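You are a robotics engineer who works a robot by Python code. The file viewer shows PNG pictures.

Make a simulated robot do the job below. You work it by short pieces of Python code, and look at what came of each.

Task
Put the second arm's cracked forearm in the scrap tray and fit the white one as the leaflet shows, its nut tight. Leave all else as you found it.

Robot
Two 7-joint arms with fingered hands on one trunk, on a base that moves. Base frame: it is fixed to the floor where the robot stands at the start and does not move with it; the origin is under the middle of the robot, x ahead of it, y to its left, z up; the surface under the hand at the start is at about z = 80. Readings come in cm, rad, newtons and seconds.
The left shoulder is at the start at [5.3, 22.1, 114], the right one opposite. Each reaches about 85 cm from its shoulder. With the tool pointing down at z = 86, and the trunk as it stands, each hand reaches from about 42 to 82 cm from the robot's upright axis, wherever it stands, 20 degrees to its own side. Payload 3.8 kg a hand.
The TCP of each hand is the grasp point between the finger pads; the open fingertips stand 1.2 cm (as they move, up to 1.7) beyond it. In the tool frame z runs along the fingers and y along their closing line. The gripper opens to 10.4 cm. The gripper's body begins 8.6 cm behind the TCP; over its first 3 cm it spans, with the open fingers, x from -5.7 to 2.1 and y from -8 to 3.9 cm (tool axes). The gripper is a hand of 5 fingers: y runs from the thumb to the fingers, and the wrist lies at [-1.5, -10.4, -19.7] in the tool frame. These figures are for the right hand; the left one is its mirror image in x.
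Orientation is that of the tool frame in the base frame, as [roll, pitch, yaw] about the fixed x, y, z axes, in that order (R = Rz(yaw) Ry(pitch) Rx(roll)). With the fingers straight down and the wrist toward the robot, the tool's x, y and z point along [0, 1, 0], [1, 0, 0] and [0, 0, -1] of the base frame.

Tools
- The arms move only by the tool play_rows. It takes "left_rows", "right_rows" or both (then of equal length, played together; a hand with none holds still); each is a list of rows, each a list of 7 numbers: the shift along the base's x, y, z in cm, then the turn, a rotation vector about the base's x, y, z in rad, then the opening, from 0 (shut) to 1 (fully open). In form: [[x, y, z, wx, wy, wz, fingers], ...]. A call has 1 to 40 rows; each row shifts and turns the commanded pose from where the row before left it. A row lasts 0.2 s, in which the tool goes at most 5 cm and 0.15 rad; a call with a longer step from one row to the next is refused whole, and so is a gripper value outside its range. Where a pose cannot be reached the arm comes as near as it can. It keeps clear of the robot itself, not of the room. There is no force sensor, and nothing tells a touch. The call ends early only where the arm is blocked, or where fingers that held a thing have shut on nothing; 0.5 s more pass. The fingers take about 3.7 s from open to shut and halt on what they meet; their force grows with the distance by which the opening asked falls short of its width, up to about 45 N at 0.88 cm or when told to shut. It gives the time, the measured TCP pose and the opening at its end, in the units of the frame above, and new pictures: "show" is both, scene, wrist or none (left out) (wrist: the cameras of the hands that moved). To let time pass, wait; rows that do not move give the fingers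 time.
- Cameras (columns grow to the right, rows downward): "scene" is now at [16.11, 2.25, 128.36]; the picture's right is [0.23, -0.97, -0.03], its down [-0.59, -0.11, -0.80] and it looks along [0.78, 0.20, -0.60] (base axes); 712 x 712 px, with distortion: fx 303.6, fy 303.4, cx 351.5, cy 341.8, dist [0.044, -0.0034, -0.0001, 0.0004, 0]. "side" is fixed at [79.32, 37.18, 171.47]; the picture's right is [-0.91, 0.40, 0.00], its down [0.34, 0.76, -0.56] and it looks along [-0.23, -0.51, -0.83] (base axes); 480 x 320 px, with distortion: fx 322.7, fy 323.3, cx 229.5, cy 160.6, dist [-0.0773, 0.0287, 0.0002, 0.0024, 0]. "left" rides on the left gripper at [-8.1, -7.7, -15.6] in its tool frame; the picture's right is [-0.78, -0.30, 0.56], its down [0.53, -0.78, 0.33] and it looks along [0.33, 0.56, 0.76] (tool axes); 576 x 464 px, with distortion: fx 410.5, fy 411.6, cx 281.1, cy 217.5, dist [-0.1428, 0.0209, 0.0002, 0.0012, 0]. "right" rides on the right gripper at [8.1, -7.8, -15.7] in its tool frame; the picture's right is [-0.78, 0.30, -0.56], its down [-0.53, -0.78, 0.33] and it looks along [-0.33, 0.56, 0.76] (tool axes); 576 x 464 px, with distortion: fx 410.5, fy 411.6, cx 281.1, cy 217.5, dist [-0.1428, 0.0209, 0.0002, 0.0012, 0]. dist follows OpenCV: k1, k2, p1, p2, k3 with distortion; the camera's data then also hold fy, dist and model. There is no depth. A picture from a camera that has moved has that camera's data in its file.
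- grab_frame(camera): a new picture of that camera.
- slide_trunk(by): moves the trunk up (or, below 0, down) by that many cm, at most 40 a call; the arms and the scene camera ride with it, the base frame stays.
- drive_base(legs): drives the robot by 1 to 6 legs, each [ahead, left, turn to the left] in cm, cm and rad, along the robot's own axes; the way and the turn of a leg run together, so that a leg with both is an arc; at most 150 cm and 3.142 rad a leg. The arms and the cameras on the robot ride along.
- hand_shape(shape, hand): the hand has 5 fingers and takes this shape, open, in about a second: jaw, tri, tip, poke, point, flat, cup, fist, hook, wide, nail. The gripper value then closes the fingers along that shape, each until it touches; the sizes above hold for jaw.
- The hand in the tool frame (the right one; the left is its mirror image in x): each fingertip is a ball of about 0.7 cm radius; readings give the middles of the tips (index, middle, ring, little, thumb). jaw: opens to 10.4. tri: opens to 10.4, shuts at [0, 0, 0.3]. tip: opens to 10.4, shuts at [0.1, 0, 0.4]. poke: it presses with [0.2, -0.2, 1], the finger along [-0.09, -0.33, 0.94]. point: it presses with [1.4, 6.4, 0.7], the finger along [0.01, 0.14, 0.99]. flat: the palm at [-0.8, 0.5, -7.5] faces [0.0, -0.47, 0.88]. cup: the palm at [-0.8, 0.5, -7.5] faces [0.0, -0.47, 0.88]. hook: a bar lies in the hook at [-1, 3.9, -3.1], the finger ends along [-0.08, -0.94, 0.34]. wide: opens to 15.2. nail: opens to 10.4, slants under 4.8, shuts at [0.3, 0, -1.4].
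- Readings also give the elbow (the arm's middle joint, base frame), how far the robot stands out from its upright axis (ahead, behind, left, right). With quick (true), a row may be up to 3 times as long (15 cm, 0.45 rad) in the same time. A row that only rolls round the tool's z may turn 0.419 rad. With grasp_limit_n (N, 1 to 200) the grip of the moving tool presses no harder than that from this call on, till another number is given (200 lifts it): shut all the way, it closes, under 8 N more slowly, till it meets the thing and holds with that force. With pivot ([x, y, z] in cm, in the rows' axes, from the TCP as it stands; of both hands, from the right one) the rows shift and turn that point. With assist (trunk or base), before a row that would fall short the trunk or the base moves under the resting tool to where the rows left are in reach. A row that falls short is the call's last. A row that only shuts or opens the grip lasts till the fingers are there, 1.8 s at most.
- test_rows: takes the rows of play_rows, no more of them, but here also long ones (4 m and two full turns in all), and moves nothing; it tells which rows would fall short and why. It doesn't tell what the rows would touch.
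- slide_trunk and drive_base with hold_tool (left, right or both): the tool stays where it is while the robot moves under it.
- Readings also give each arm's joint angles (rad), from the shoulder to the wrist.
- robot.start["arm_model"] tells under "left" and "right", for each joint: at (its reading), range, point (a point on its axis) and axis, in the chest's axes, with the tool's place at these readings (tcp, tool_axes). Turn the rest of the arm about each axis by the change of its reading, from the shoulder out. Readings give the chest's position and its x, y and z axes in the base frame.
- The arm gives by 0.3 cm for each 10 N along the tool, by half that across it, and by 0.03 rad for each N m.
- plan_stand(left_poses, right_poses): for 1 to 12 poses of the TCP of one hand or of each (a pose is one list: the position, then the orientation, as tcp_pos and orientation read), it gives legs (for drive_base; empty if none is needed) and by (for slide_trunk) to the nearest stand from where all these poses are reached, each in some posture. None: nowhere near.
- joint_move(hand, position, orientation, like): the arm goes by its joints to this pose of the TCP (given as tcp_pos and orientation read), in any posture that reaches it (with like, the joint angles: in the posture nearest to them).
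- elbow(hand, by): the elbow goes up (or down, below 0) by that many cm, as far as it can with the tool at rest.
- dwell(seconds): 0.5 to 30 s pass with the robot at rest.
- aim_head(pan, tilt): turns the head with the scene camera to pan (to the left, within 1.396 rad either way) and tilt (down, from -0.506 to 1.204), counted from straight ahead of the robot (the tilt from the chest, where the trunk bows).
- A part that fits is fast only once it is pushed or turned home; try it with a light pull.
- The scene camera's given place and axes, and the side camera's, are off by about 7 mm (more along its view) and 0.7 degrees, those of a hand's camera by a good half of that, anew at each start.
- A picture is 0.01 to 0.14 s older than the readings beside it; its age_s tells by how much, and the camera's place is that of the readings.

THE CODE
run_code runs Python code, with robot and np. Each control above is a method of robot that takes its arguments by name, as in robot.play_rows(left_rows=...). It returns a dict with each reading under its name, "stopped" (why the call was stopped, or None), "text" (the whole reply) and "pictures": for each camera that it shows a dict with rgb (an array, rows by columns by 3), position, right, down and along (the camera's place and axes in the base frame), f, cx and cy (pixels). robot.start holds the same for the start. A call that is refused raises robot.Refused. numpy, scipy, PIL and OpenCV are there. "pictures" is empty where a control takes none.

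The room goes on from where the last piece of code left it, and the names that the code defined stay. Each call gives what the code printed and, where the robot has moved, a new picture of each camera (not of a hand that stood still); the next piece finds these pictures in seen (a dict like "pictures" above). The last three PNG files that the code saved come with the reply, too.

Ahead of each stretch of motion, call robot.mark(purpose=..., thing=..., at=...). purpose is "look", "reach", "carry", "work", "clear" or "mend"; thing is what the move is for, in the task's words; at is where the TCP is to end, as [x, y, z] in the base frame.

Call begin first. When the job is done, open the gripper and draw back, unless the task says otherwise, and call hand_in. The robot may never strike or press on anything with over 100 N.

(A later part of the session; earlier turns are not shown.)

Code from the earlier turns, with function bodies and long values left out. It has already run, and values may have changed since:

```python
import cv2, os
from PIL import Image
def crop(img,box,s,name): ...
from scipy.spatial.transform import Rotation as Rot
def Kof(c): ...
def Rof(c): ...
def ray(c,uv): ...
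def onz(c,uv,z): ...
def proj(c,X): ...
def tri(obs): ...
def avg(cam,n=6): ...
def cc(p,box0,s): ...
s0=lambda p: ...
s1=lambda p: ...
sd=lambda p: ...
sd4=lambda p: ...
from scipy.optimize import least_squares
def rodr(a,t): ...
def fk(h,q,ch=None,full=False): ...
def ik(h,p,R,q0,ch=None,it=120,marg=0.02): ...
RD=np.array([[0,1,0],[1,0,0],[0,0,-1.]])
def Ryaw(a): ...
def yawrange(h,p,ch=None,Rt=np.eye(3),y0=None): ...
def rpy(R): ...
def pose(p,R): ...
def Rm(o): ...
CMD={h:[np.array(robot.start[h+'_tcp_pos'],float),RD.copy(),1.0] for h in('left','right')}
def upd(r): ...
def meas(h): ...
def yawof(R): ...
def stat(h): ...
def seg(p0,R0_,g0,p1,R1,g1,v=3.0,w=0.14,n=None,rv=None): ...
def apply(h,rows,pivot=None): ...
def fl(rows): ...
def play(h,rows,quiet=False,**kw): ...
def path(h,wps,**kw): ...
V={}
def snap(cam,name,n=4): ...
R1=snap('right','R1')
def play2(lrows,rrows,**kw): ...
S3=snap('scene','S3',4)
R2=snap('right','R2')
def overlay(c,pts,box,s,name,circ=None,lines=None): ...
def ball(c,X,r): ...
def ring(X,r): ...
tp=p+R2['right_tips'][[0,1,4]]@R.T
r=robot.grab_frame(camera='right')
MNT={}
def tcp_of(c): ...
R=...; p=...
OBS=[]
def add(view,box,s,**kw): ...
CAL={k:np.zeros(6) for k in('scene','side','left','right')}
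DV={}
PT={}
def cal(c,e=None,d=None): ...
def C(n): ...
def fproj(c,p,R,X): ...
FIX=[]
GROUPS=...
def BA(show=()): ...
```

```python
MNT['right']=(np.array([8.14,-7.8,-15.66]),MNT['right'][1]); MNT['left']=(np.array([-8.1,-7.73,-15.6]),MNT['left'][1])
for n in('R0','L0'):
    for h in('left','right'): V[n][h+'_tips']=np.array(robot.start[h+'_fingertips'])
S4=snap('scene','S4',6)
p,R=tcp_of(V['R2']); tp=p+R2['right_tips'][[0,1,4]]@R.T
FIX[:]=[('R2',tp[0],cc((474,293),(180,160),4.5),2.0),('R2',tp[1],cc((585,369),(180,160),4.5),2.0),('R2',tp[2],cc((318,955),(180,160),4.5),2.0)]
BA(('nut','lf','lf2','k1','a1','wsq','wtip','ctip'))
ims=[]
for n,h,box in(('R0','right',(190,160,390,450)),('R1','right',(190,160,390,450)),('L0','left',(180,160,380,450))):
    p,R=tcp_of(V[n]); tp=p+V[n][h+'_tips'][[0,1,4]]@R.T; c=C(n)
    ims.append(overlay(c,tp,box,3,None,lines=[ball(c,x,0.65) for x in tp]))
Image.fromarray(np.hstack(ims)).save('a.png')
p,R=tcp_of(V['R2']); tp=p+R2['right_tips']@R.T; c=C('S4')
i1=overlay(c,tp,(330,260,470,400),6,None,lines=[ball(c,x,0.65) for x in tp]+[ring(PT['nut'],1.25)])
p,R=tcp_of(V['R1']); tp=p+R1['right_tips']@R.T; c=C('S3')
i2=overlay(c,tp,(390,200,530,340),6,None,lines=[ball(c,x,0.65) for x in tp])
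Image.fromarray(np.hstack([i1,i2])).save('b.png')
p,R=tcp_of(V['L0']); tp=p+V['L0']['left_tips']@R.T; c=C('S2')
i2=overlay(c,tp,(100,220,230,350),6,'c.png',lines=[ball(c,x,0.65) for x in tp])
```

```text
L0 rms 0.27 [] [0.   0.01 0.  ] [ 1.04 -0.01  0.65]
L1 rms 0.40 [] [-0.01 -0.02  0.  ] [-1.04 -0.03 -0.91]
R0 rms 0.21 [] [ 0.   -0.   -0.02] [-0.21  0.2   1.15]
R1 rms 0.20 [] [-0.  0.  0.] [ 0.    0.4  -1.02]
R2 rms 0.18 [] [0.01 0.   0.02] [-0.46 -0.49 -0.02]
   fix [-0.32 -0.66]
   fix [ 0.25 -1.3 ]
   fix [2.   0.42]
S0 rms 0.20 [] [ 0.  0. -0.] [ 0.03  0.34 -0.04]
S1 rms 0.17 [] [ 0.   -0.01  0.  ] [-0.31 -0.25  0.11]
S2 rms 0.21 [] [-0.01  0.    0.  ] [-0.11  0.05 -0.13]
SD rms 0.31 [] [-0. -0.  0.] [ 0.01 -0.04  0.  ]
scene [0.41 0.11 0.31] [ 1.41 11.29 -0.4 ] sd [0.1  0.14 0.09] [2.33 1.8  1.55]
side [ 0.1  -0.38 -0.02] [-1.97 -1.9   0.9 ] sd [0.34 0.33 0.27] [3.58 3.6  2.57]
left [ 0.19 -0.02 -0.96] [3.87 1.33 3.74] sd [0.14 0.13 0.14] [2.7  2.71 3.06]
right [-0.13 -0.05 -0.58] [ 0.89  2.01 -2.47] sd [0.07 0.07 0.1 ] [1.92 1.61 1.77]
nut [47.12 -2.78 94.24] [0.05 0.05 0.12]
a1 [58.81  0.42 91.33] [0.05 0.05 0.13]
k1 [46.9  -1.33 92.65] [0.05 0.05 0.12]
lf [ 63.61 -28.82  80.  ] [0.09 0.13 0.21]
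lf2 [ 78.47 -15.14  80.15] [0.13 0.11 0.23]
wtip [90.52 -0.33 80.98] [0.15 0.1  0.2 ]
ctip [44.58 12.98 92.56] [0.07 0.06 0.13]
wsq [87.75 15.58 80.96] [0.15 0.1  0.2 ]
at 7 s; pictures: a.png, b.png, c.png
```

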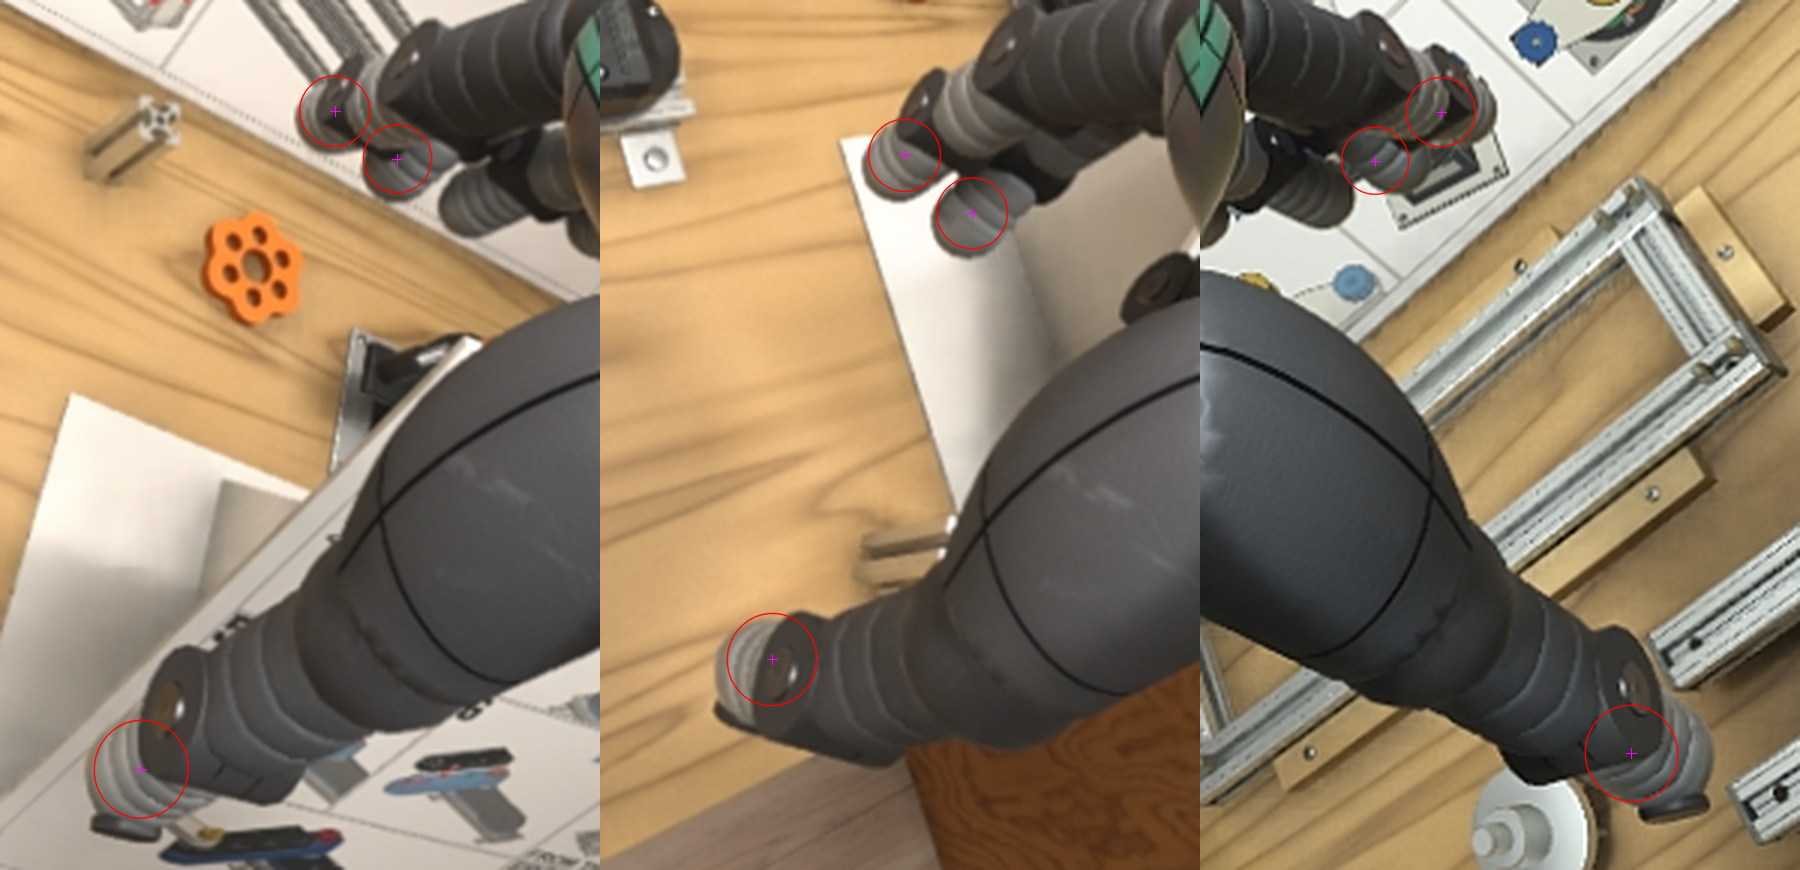

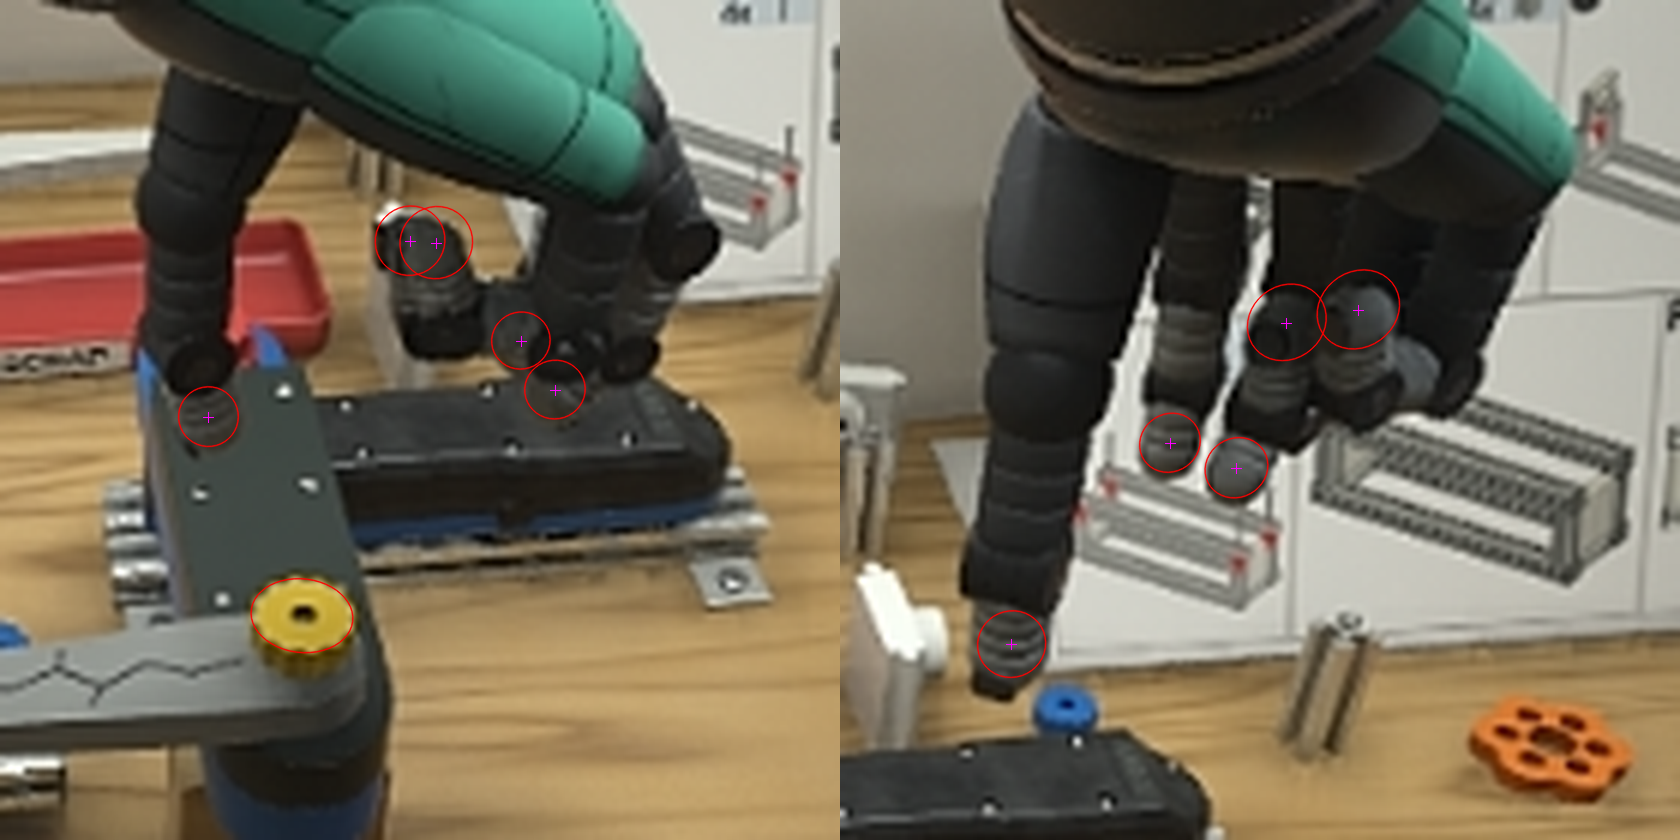

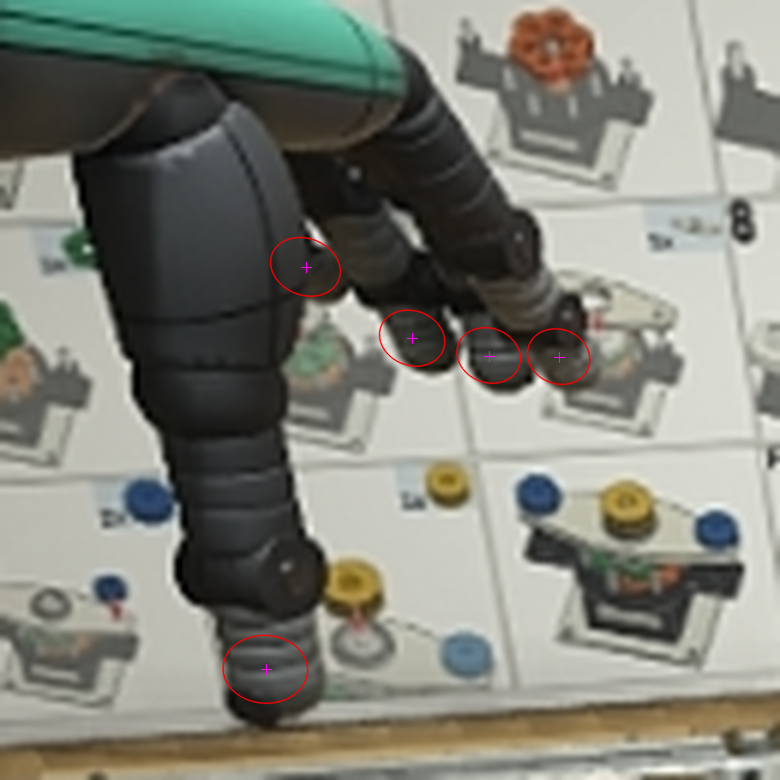

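```python
NUT=PT['nut'].copy()
OFF=np.array([0,0.1,0])
def nutpose(a,z): 
    R=Ryaw(a); return np.r_[NUT[:2],z]-R@OFF,R
p1,R1_=nutpose(-2.1,96.2)
rows=path('right',[(p1,R1_,0.42)],v=2)
t=robot.test_rows(right_rows=fl(rows+[[0,0,-2.1,0,0,0,0.42]]+[[0,0,0,0,0,np.pi/12,0.42]]*12)); print(t['text'])
robot.mark(purpose="reach",thing="yellow nut of the forearm",at=[47.1,-2.8,94.1])
play('right',rows)
R3=snap('right','R3')
print(tcp_of(R3)[0],CMD['right'][0])
c=C('R3'); p,R=tcp_of(R3); tp=p+R3['right_tips'][[0,1,4]]@R.T
overlay(c,[PT[k] for k in PT],(0,100,400,464),3,'a.png',lines=[ball(c,x,0.65) for x in tp]+[ring(NUT,1.3)])
```

```text
every row is in reach
right fingertips at the last pose, as now bent (base frame): [[48.2, 1.1, 93.7], [49.8, 0.2, 93.7], [48.9, -4.5, 99.6], [49.8, -5.1, 100.3], [45.1, -6.0, 93.8]]
right t 8.6 stop None pos [47.15 -2.64 96.06] err [-0.02  0.05 -0.14] rerr(mrad) [-6.  1. -2.] yaw -2.102 open 4.36
   q [2.072, -0.002, -2.019, 1.204, -1.056, 1.96, 0.021] elbow [32.99, -19.49, 122.81] chest [1.38, 0.02, 114.54] 
   tips [[0.94, 2.85, 0.44], [-0.83, 2.91, 0.39], [-2.49, -0.7, -5.6], [-3.65, -0.77, -6.22], [0.02, -2.92, 0.29]]
[47.07 -2.65 96.26] [47.17 -2.69 96.2 ]
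at 9 s; pictures: scene, right, side, a.png
```

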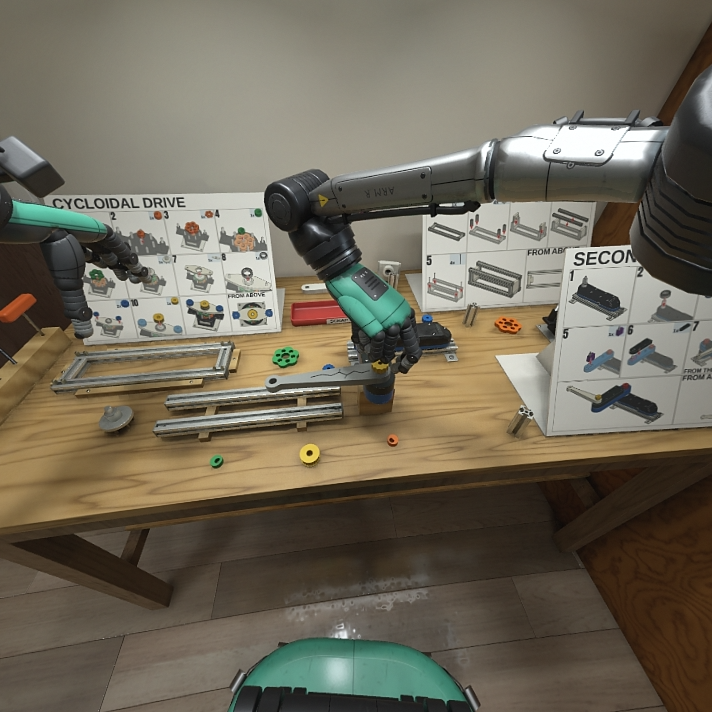

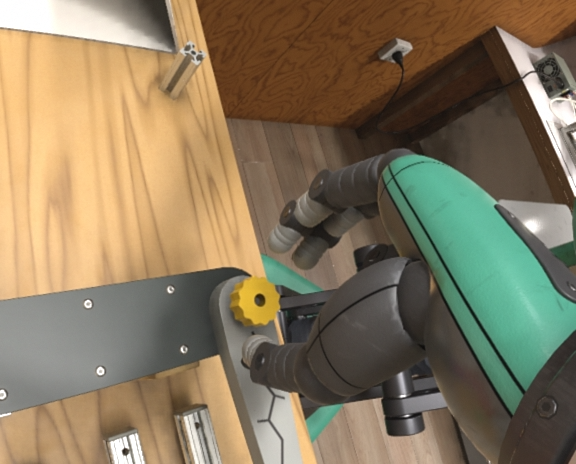

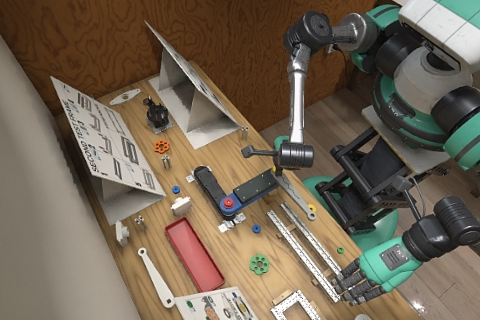

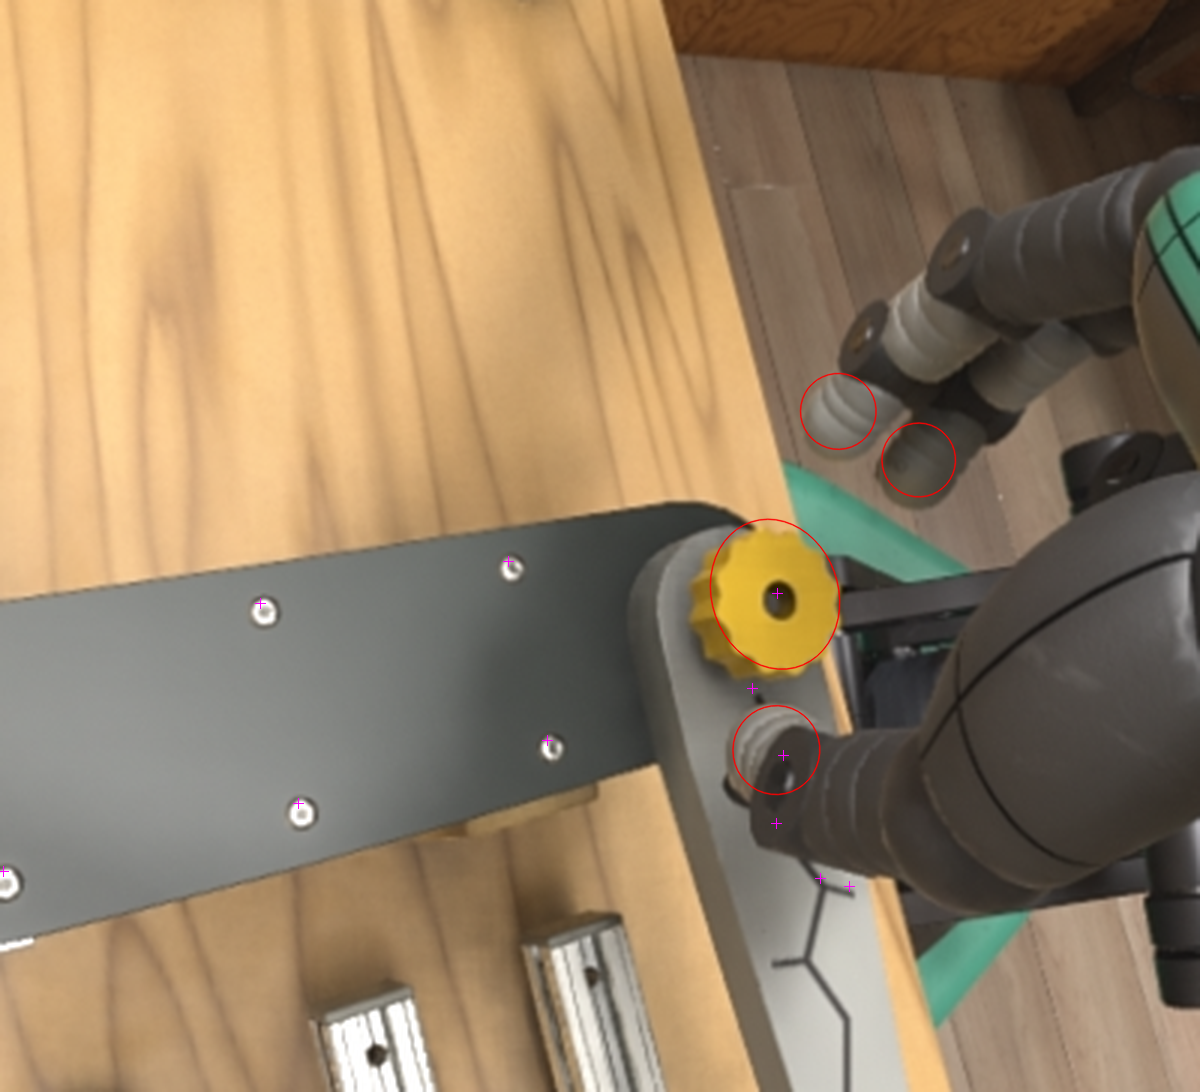

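```python
add('R3',(0,100),3,nut=(779.5,600),a6=(511,568),a5=(551,748),a4=(264,612),a3=(302,813),a1=(6,884),k4=(824,885),k5=(854,893))
import inspect
def fuse(c):
    # average the camera's own place with the TCP reading
    if c['cam'] in('left','right') and c['cam']+'_pose' in c and 'fused' not in c:
        h=c['cam']; p1,R1=tcp_of(c); p2,R2=c[h+'_pose']
        p=(p1+p2)/2; R=Rot.from_matrix([R1,R2]).mean().as_matrix()
        c['fused']=(p1-p2,Rot.from_matrix(R1@R2.T).as_rotvec()*1000)
        c['position']=p+R@MNT[h][0]; c['right'],c['down'],c['along']=(R@MNT[h][1]).T
for n in('R0','L0'):
    for h in('left','right'): V[n][h+'_pose']=(np.array(robot.start[h+'_tcp_pos']),Rm(robot.start[h+'_orientation']))
for n in V:
    fuse(V[n]); 
    if 'fused' in V[n]: print(n,V[n]['fused'])
SIG=[0.06,0.0015]
def BA(show=(),verbose=True):
    from collections import Counter
    cnt=Counter(o[1] for o in OBS); names=[k for k in cnt if cnt[k]>1]; views=sorted({o[0] for o in OBS if o[1] in names}); cams=list(CAL)
    for v in views: fuse(V[v])
    for k in names:
        if k not in PT: PT[k]=tri([(C(v),uv) for v,n,uv in OBS if n==k])[0]
    x0=np.r_[np.concatenate([CAL[k] for k in cams]),np.concatenate([DV.get(v,np.zeros(6)) for v in views]),np.concatenate([PT[k] for k in names])]
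    ob={v:([names.index(o[1]) for o in OBS if o[0]==v and o[1] in names],np.array([o[2] for o in OBS if o[0]==v and o[1] in names])) for v in views}
    Rs={v:Rof(V[v]) for v in views}; n0=24+6*len(views)
    def res(x,rep=False):
        X=x[n0:].reshape(-1,3); out=[]
        for i,v in enumerate(views):
            c=V[v]; e=x[6*cams.index(c['cam']):][:6]; d=x[24+6*i:][:6]
            p=c['position']+Rs[v]@e[:3]+d[:3]; R=cv2.Rodrigues(d[3:].copy())[0]@Rs[v]@cv2.Rodrigues(e[3:].copy())[0]
            rr=fproj(c,p,R,X[ob[v][0]])-ob[v][1]
            if rep: print(v,'rms %.2f'%np.sqrt((rr**2).mean()),[(names[j],np.round(q,1)) for j,q in zip(ob[v][0],rr) if np.abs(q).max()>0.9],d[:3],d[3:]*1000)
            out+=[rr.ravel()/0.35,d[:3]/SIG[0],d[3:]/SIG[1]]
            for vv,XX,uv,sg in FIX:
                if vv==v:
                    t,Rc=MNT[c['cam']]
                    q=(fproj(c,t+Rc@e[:3],Rc@cv2.Rodrigues(e[3:].copy())[0],XX[None])[0]-uv); out.append(q/sg)
                    if rep: print('   fix',q)
        for i,k in enumerate(cams):
            s=(np.array([.4,.4,.8]),0.008) if k in('scene','side') else (np.array([.25,.25,.5]),0.005)
            out+=[x[6*i:6*i+3]/s[0],x[6*i+3:6*i+6]/s[1]]
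        for g in GROUPS:
            z=np.array([X[names.index(k),2] for k in g if k in names])
            if len(z)>1: out.append((z-z.mean())/0.03)
        return np.concatenate(out)
    s=least_squares(res,x0,loss='soft_l1',f_scale=2,x_scale='jac'); x=s.x; res(x,verbose)
    sd=np.sqrt(np.diag(np.linalg.inv(s.jac.T@s.jac)))
    for i,k in enumerate(cams): CAL[k]=x[6*i:6*i+6]; print(k,CAL[k][:3],CAL[k][3:]*1000,'sd',sd[6*i:6*i+3],sd[6*i+3:6*i+6]*1000)
    for i,v in enumerate(views): DV[v]=x[24+6*i:][:6]
    for i,k in enumerate(names):
        PT[k]=x[n0+3*i:][:3]
        if k in show or show=='all': print(k,PT[k],sd[n0+3*i:][:3])
tt=R2['right_tips'][[0,1,4]]
FIX[:]=[('R2',tt[0],cc((474,293),(180,160),4.5),2.0),('R2',tt[1],cc((585,369),(180,160),4.5),2.0),('R2',tt[2],cc((318,955),(180,160),4.5),2.0),
 ('R0',np.array([0.6,5.87,0.32]),cc((334,115),(190,160),3),2.0),('R0',np.array([-1.1,5.9,0.42]),cc((397,164),(190,160),3),2.0),('R0',np.array([0,-5.9,0.2]),cc((137,768),(190,160),3),2.0),
 ('L0',np.array([-0.6,5.87,0.32]),cc((261,118),(180,160),3),2.0),('L0',np.array([1.1,5.9,0.42]),cc((198,165),(180,160),3),2.0),('L0',np.array([0,-5.9,0.2]),cc((463,755),(180,160),3),2.0)]
BA(('nut','lf','lf2','k1','a1','wsq','wtip','ctip'))
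```

```text
L0 (array([-0.05, -0.05,  0.05]), array([0., 0., 0.]))
R0 (array([-0.06,  0.11,  0.1 ]), array([-0.  , -0.07, -0.02]))
R1 (array([ 0.08, -0.05, -0.04]), array([-3.41,  1.17,  1.65]))
R2 (array([ 0.03,  0.01, -0.03]), array([-3.1 ,  1.17,  2.48]))
L1 (array([-0.16,  0.14,  0.12]), array([ 0.25, -2.25,  1.1 ]))
R3 (array([-0.08, -0.01,  0.2 ]), array([ 1.4 ,  1.36, -0.49]))
L0 rms 0.27 [('w1', array([-0.4, -0.9]))] [ 0.01 -0.03 -0.02] [0.44 0.49 0.32]
   fix [-0.32 -0.73]
   fix [-0.47  0.01]
   fix [-2.    0.42]
L1 rms 0.41 [] [-0.03 -0.01  0.01] [-0.8  -0.25 -0.82]
R0 rms 0.19 [] [ 0.02  0.01 -0.02] [ 0.3  -0.35  1.86]
   fix [-0.67 -0.36]
   fix [-0.22 -0.16]
   fix [1.27 0.14]
R1 rms 0.20 [] [ 0.03 -0.01 -0.02] [-0.18  0.61 -0.74]
R2 rms 0.19 [] [-0.    0.07  0.01] [ 0.08 -0.25  0.62]
   fix [-1.06  0.7 ]
   fix [-0.66 -0.11]
   fix [1.46 0.55]
R3 rms 0.11 [] [-0.01 -0.01  0.04] [-0.41  0.28 -1.6 ]
S0 rms 0.20 [] [0.02 0.01 0.01] [ 0.1   0.14 -0.11]
S1 rms 0.16 [] [-0.02 -0.02 -0.01] [-0.32 -0.03  0.17]
S2 rms 0.21 [] [-0.02  0.01  0.01] [-0.1   0.   -0.26]
SD rms 0.32 [] [-0.   -0.    0.01] [ 0.02 -0.08  0.01]
scene [0.37 0.04 0.15] [ 3.55 10.02 -0.  ] sd [0.1  0.14 0.1 ] [2.38 1.98 1.87]
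side [ 0.04 -0.32 -0.3 ] [-1.5  -1.52  0.78] sd [0.31 0.31 0.29] [3.47 3.43 2.77]
left [-0.15 -0.1  -1.23] [ 3.01 -0.42  5.86] sd [0.08 0.09 0.12] [2.77 2.71 2.63]
right [-0.09 -0.12 -0.77] [ 2.51  1.91 -1.68] sd [0.05 0.06 0.08] [2.04 1.79 1.88]
nut [47.17 -2.68 94.37] [0.05 0.05 0.11]
a1 [58.88  0.54 91.51] [0.05 0.05 0.12]
k1 [46.95 -1.22 92.8 ] [0.05 0.05 0.11]
lf [ 63.69 -28.69  80.21] [0.1  0.13 0.21]
lf2 [ 78.54 -15.01  80.4 ] [0.15 0.11 0.22]
wtip [90.6  -0.19 81.24] [0.17 0.1  0.19]
ctip [44.64 13.12 92.7 ] [0.06 0.06 0.12]
wsq [87.82 15.73 81.22] [0.17 0.1  0.19]
at 9 s; pictures: none, as the robot has not moved
```

```python
NUT=np.array([47.17,-2.69,94.3])
p1,R1_=nutpose(-2.1,94.2)
rows=path('right',[(p1,R1_,0.34)],v=0.8)+[[0]*6+[0.0]]
play('right',rows,grasp_limit_n=30)
R4=snap('right','R4'); fuse(R4)
print(tcp_of(R4)[0],CMD['right'][0])
def shownut(n,name,box=(200,200,380,380),s=5):
    c=C(n); p,R=tcp_of(V[n]); tp=p+V[n]['right_tips'][[0,1,4]]@R.T
    return overlay(c,[NUT,PT['a5'],PT['a6']],box,s,name,lines=[ring(NUT,1.3)])
shownut('R4','a.png',box=(150,200,380,400))
S5=snap('scene','S5'); crop(S5['rgb'],(330,310,440,420),8,'b.png')
```

```text
right t 11.0 stop None pos [47.1  -2.55 94.02] err [-0.12  0.05 -0.18] rerr(mrad) [-5.  1.  0.] yaw -2.100 open 1.68
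   q [2.037, -0.005, -2.033, 1.206, -1.077, 1.93, 0.024] elbow [33.46, -19.32, 121.62] chest [1.39, 0.02, 114.54] 
   tips [[0.84, 1.56, 0.4], [-0.92, 1.45, 0.29], [-2.52, -0.76, -5.97], [-3.61, -0.89, -6.63], [-0.02, -1.63, 0.33]]
[47.05 -2.58 94.07] [47.22 -2.6  94.2 ]
at 11 s; pictures: scene, right, side, a.png, b.png
```

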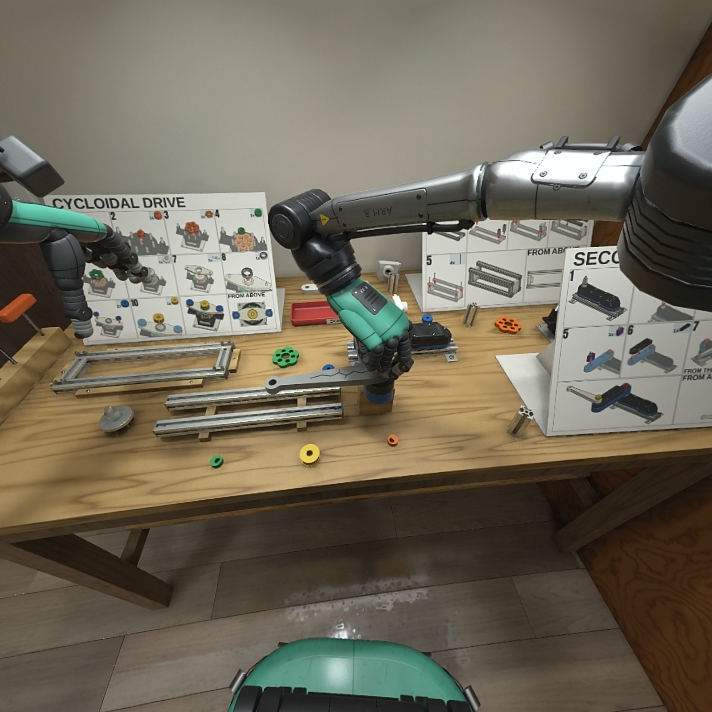

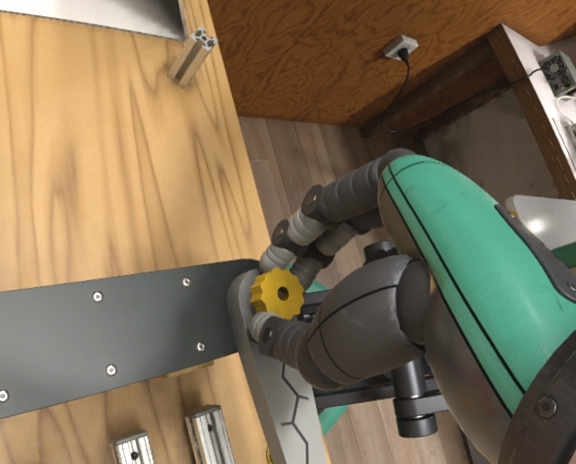

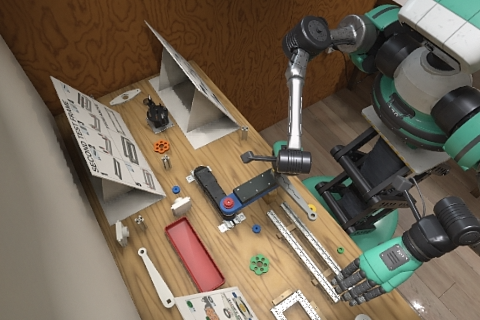

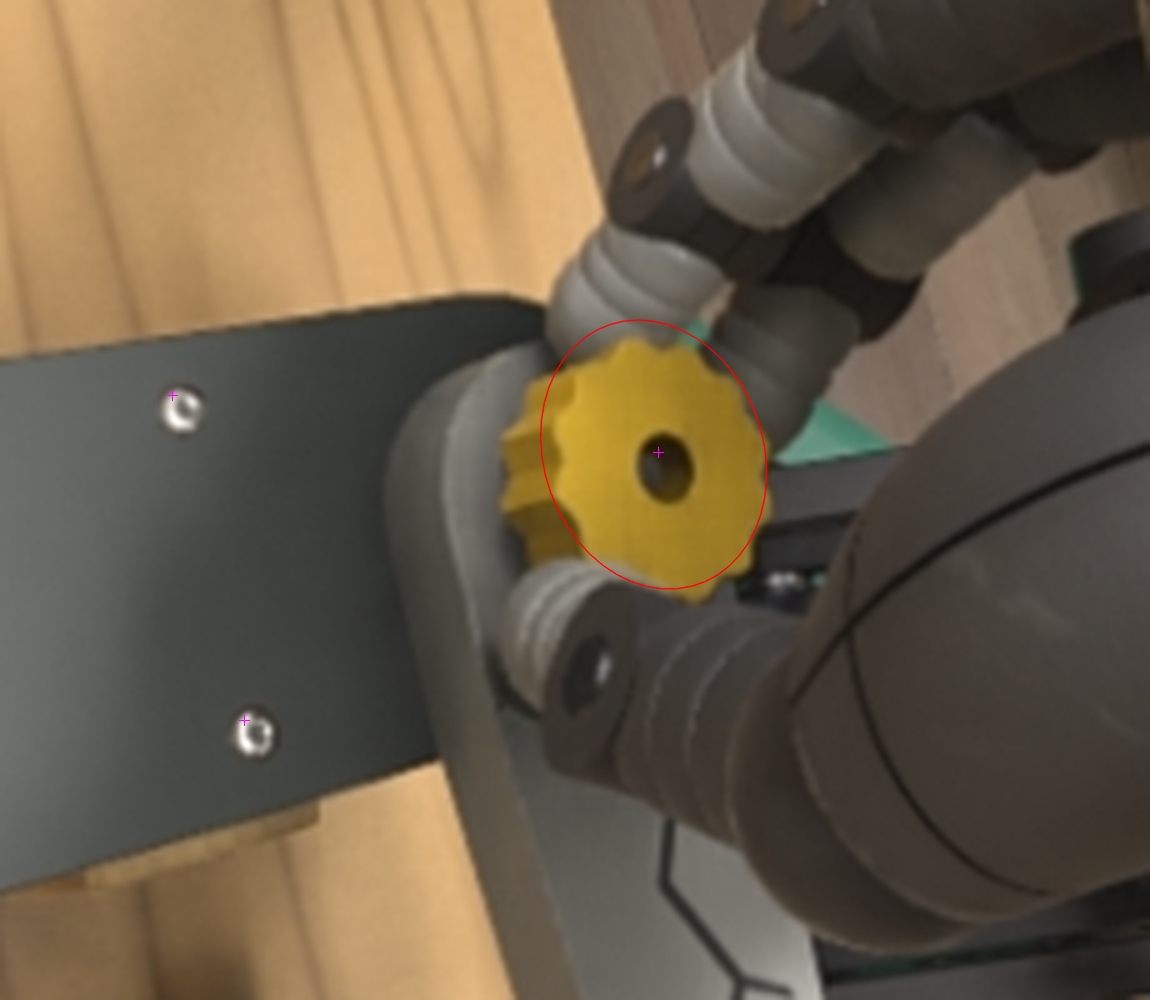

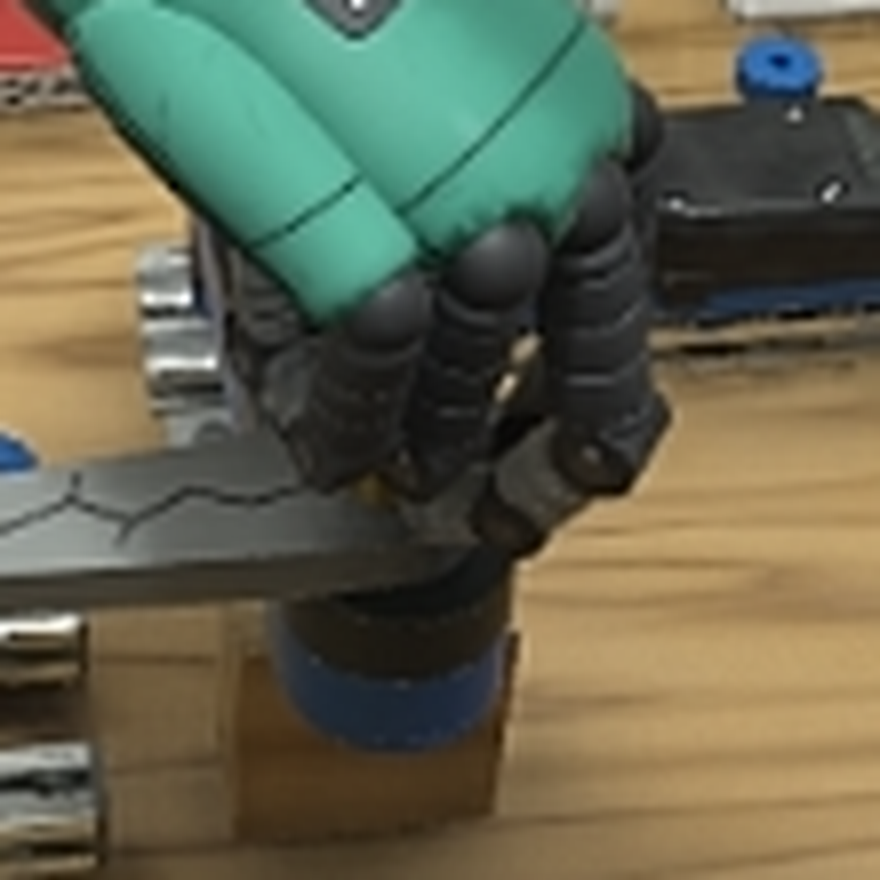

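```python
def toolcam(c):
    t,Rc=MNT[c['cam']]; o=dict(c); o['position']=t; o['right'],o['down'],o['along']=Rc.T; return cal(o)
def findhole(c,uv,r=10):
    im=c['rgb'].astype(float); u,v=int(round(uv[0])),int(round(uv[1]))
    w=im[v-r-4:v+r+5,u-r-4:u+r+5]; y=w[...,0]-w[...,2]
    y=cv2.resize(y,None,fx=6,fy=6,interpolation=cv2.INTER_CUBIC)
    m=(y<0.62*np.percentile(y,70)).astype(np.uint8)
    n,lab,st,ce=cv2.connectedComponentsWithStats(m); ctr=np.array(m.shape)[::-1]/2
    k=min(range(1,n),key=lambda i:np.linalg.norm(ce[i]-ctr)+(1e3 if st[i,4]<600 else 0))
    return (ce[k]+0.5)/6-0.5+[u-r-4,v-r-4],st[k,4]/36
def findscrew(c,uv,r=8):
    im=c['rgb'].astype(float).mean(2); u,v=int(round(uv[0])),int(round(uv[1]))
    if u<r+1 or v<r+1 or u>im.shape[1]-r-2 or v>im.shape[0]-r-2: return None
    w=cv2.resize(im[v-r:v+r+1,u-r:u+r+1],None,fx=6,fy=6,interpolation=cv2.INTER_CUBIC)
    bg=np.median(w)
    if w.max()-bg<50: return None
    m=(w>bg+0.3*(w.max()-bg)).astype(np.uint8)
    pts=cv2.findNonZero(m); hull=cv2.convexHull(pts); M=cv2.moments(hull)
    (cx,cy),rad=cv2.minEnclosingCircle(hull)
    if M['m00']<0.6*np.pi*rad*rad or rad>40 or rad<8: return None
    return (np.array([M['m10'],M['m01']])/M['m00']+0.5)/6-0.5+[u-r,v-r]
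def loc(n,extra={},keys=('a1','a2','a3','a4','a5','a6'),reg=True):
    fuse(V[n]); c=C(n); ob=dict(extra)
    for k in keys:
        uv=proj(c,PT[k]); q=findscrew(c,uv)
        if q is not None: q=findscrew(c,q)
        if q is not None: ob[k]=q
    if reg: add(n,None,1,**{k:v for k,v in ob.items() if k in keys})
    if not ob: print('no landmarks'); return tcp_of(V[n])
    X=np.array([PT[k] for k in ob]); U=np.array(list(ob.values()))
    f=lambda d:np.r_[(proj(cal(V[n],d=d),X)-U).ravel()/0.35,d[:3]/SIG[0],d[3:]/SIG[1]]
    s=least_squares(f,np.zeros(6),loss='soft_l1',f_scale=2); DV[n]=s.x
    print(n,list(ob),'d',s.x[:3],s.x[3:]*1000,'res',np.abs(s.fun[:-6]).max()*0.35)
    return vtcp(n)
def vtcp(n):
    c=C(n); tc=toolcam(V[n]); R=Rof(c)@Rof(tc).T; return c['position']-R@tc['position'],R
h,a=findhole(R4,(283,293)); print(h,a)
p,R=loc('R4',{'nut':h}); print('vis tcp',p,'nut in tool',R.T@(PT['nut']-p))
add('R4',None,1,nut=h)
NT=R.T@(PT['nut']-p)
robot.mark(purpose="work",thing="yellow nut of the forearm (loosen)",at=[47.2,-2.7,94.2])
piv=CMD['right'][1]@OFF
play('right',[[0,0,0.005,0,0,0.131,0]]*4,pivot=[float(x) for x in piv])
R5=snap('right','R5'); h,a=findhole(R5,(283,293)); print(h,a)
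p,R=loc('R5'); print('vis tcp',p,'nut in tool',R.T@(PT['nut']-p))
overlay(C('R5'),[PT[k] for k in PT],(130,200,380,464),4.5,'a.png',lines=[ring(PT['nut'],1.28)])
```

```text
[282.63 293.01] 122.66666666666667
R4 ['nut', 'a3', 'a4', 'a5', 'a6'] d [ 0.09 -0.11  0.08] [-1.08 -0.5   0.72] res 0.44200542178060687
vis tcp [47.16 -2.71 94.14] nut in tool [-0.   -0.03 -0.22]
right t 12.2 stop None pos [47.17 -2.5  94.07] err [-0.    0.09 -0.15] rerr(mrad) [-1.  7. -3.] yaw -1.579 open 1.69
   q [2.105, 0.042, -2.025, 1.443, -1.306, 1.838, -0.326] elbow [32.9, -20.89, 123.74] chest [1.39, 0.01, 114.54] 
   tips [[0.84, 1.56, 0.4], [-0.92, 1.45, 0.29], [-2.54, -0.45, -6.57], [-3.78, -0.53, -6.93], [-0.02, -1.63, 0.33]]
[288.82 293.76] 485.30555555555554
R5 ['a2', 'a3', 'a4', 'a5'] d [-0.01 -0.17  0.06] [-1.26  0.7   3.53] res 0.7193132093017454
vis tcp [47.22 -2.68 94.21] nut in tool [-0.05  0.01 -0.16]
at 12 s; pictures: scene, right, side, a.png
```

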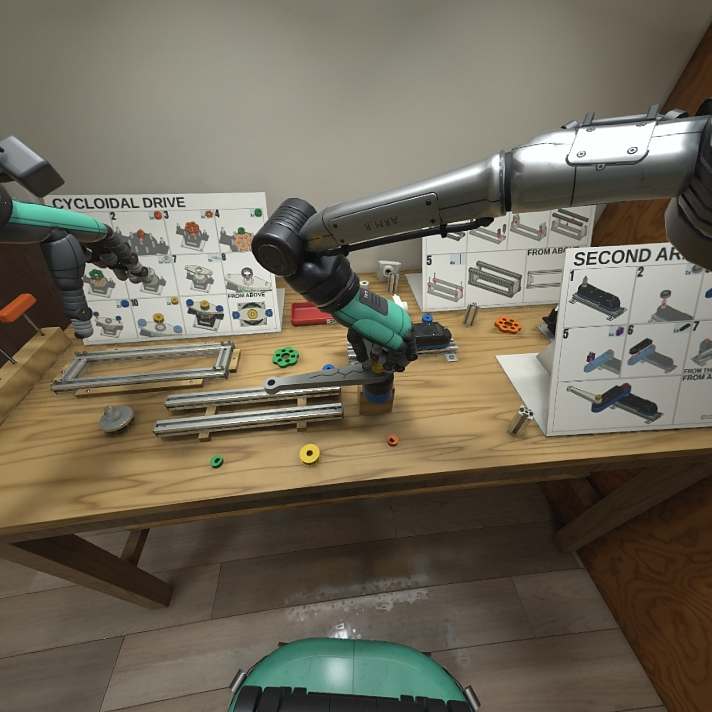

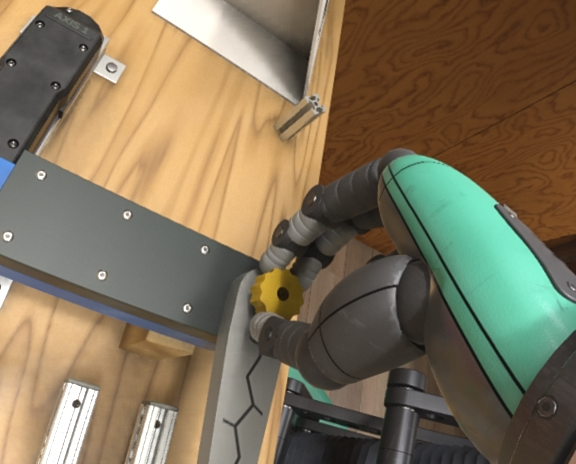

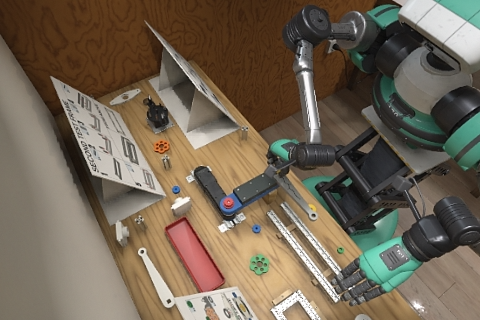

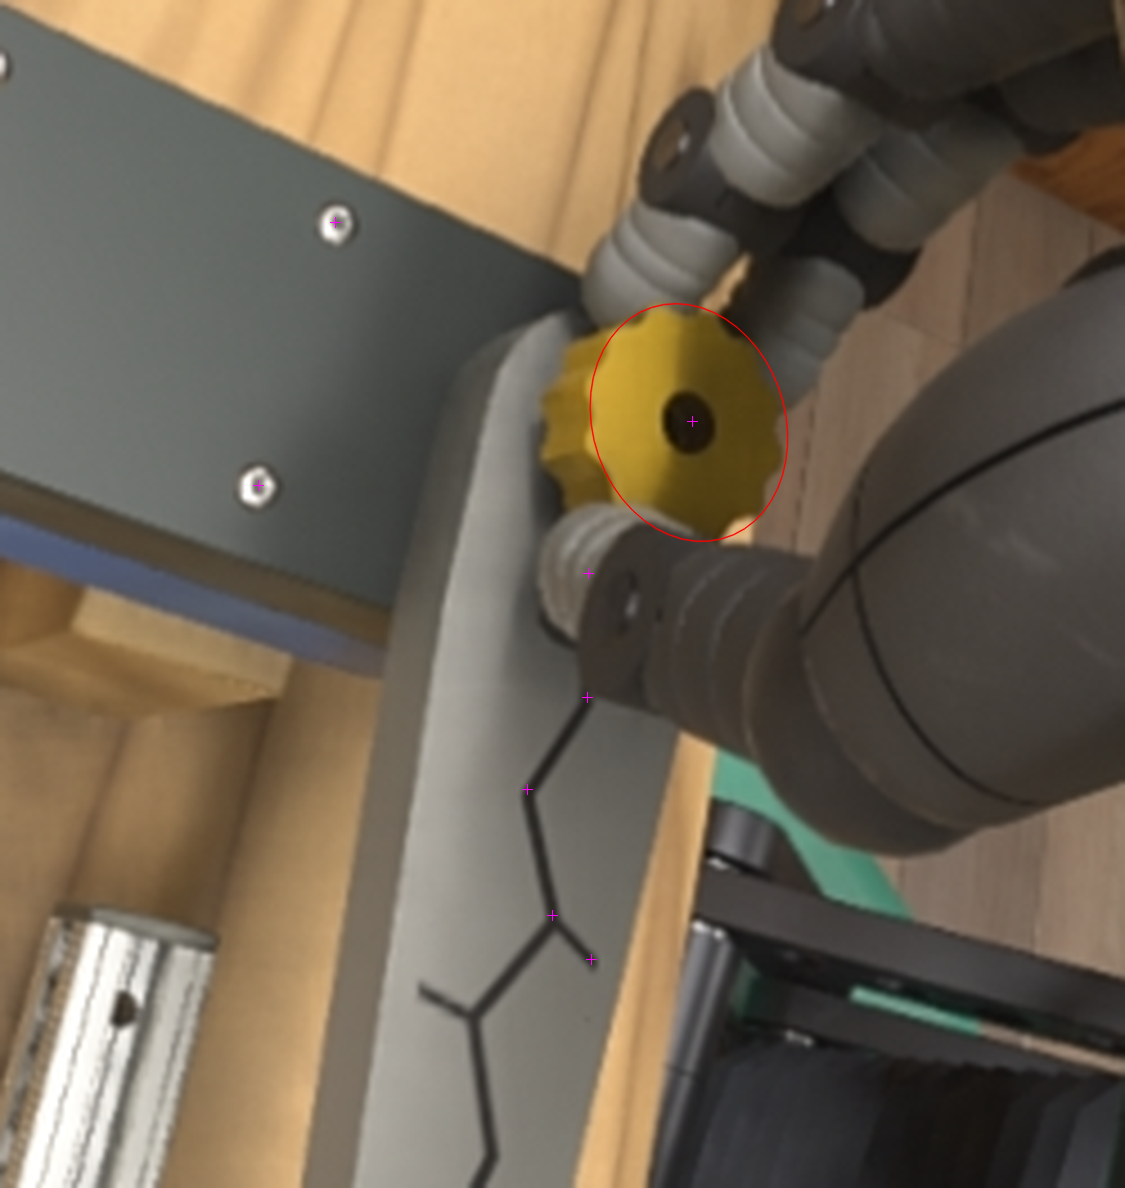

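```python
def ortho(c,ctr,half,res=60,R=np.eye(3),hy=None):
    hy=hy or half
    xs=np.arange(-half,half,1/res)+0.5/res; ys=np.arange(-hy,hy,1/res)+0.5/res
    U,W=np.meshgrid(xs,ys)
    X=np.array(ctr)+np.stack([-W,-U,0*U],-1).reshape(-1,3)@R.T   # up=+x, left=+y
    uv=fproj(c,c['position'],Rof(c),X).reshape(*U.shape,2).astype(np.float32)
    return cv2.remap(c['rgb'],uv[...,0],uv[...,1],cv2.INTER_CUBIC)
def nutview(n,z=-0.22):
    tc=toolcam(V[n]); im=ortho(tc,[0,-0.03,z],2.0,100,RD.T)
    im=np.clip(im.astype(float)*1.4,0,255).astype(np.uint8)
    for k in range(12):
        a=k*np.pi/6; cv2.circle(im,(int(200+110*np.cos(a)),int(200-110*np.sin(a))),1,(255,0,0),-1)
    cv2.drawMarker(im,(200,200),(255,0,255),cv2.MARKER_CROSS,10,1); cv2.putText(im,n,(5,20),0,0.7,(255,0,0),2)
    return im
Image.fromarray(np.hstack([nutview('R4'),nutview('R5')])).resize((1400,700)).save('a.png')
S6=snap('scene','S6')
Image.fromarray(np.vstack([overlay(C(n),[PT['ctip'],PT['k4']],(250,350,410,410),8,None) for n in('S5','S6')])).save('b.png')
```

```text
at 12 s; pictures: a.png, b.png
```

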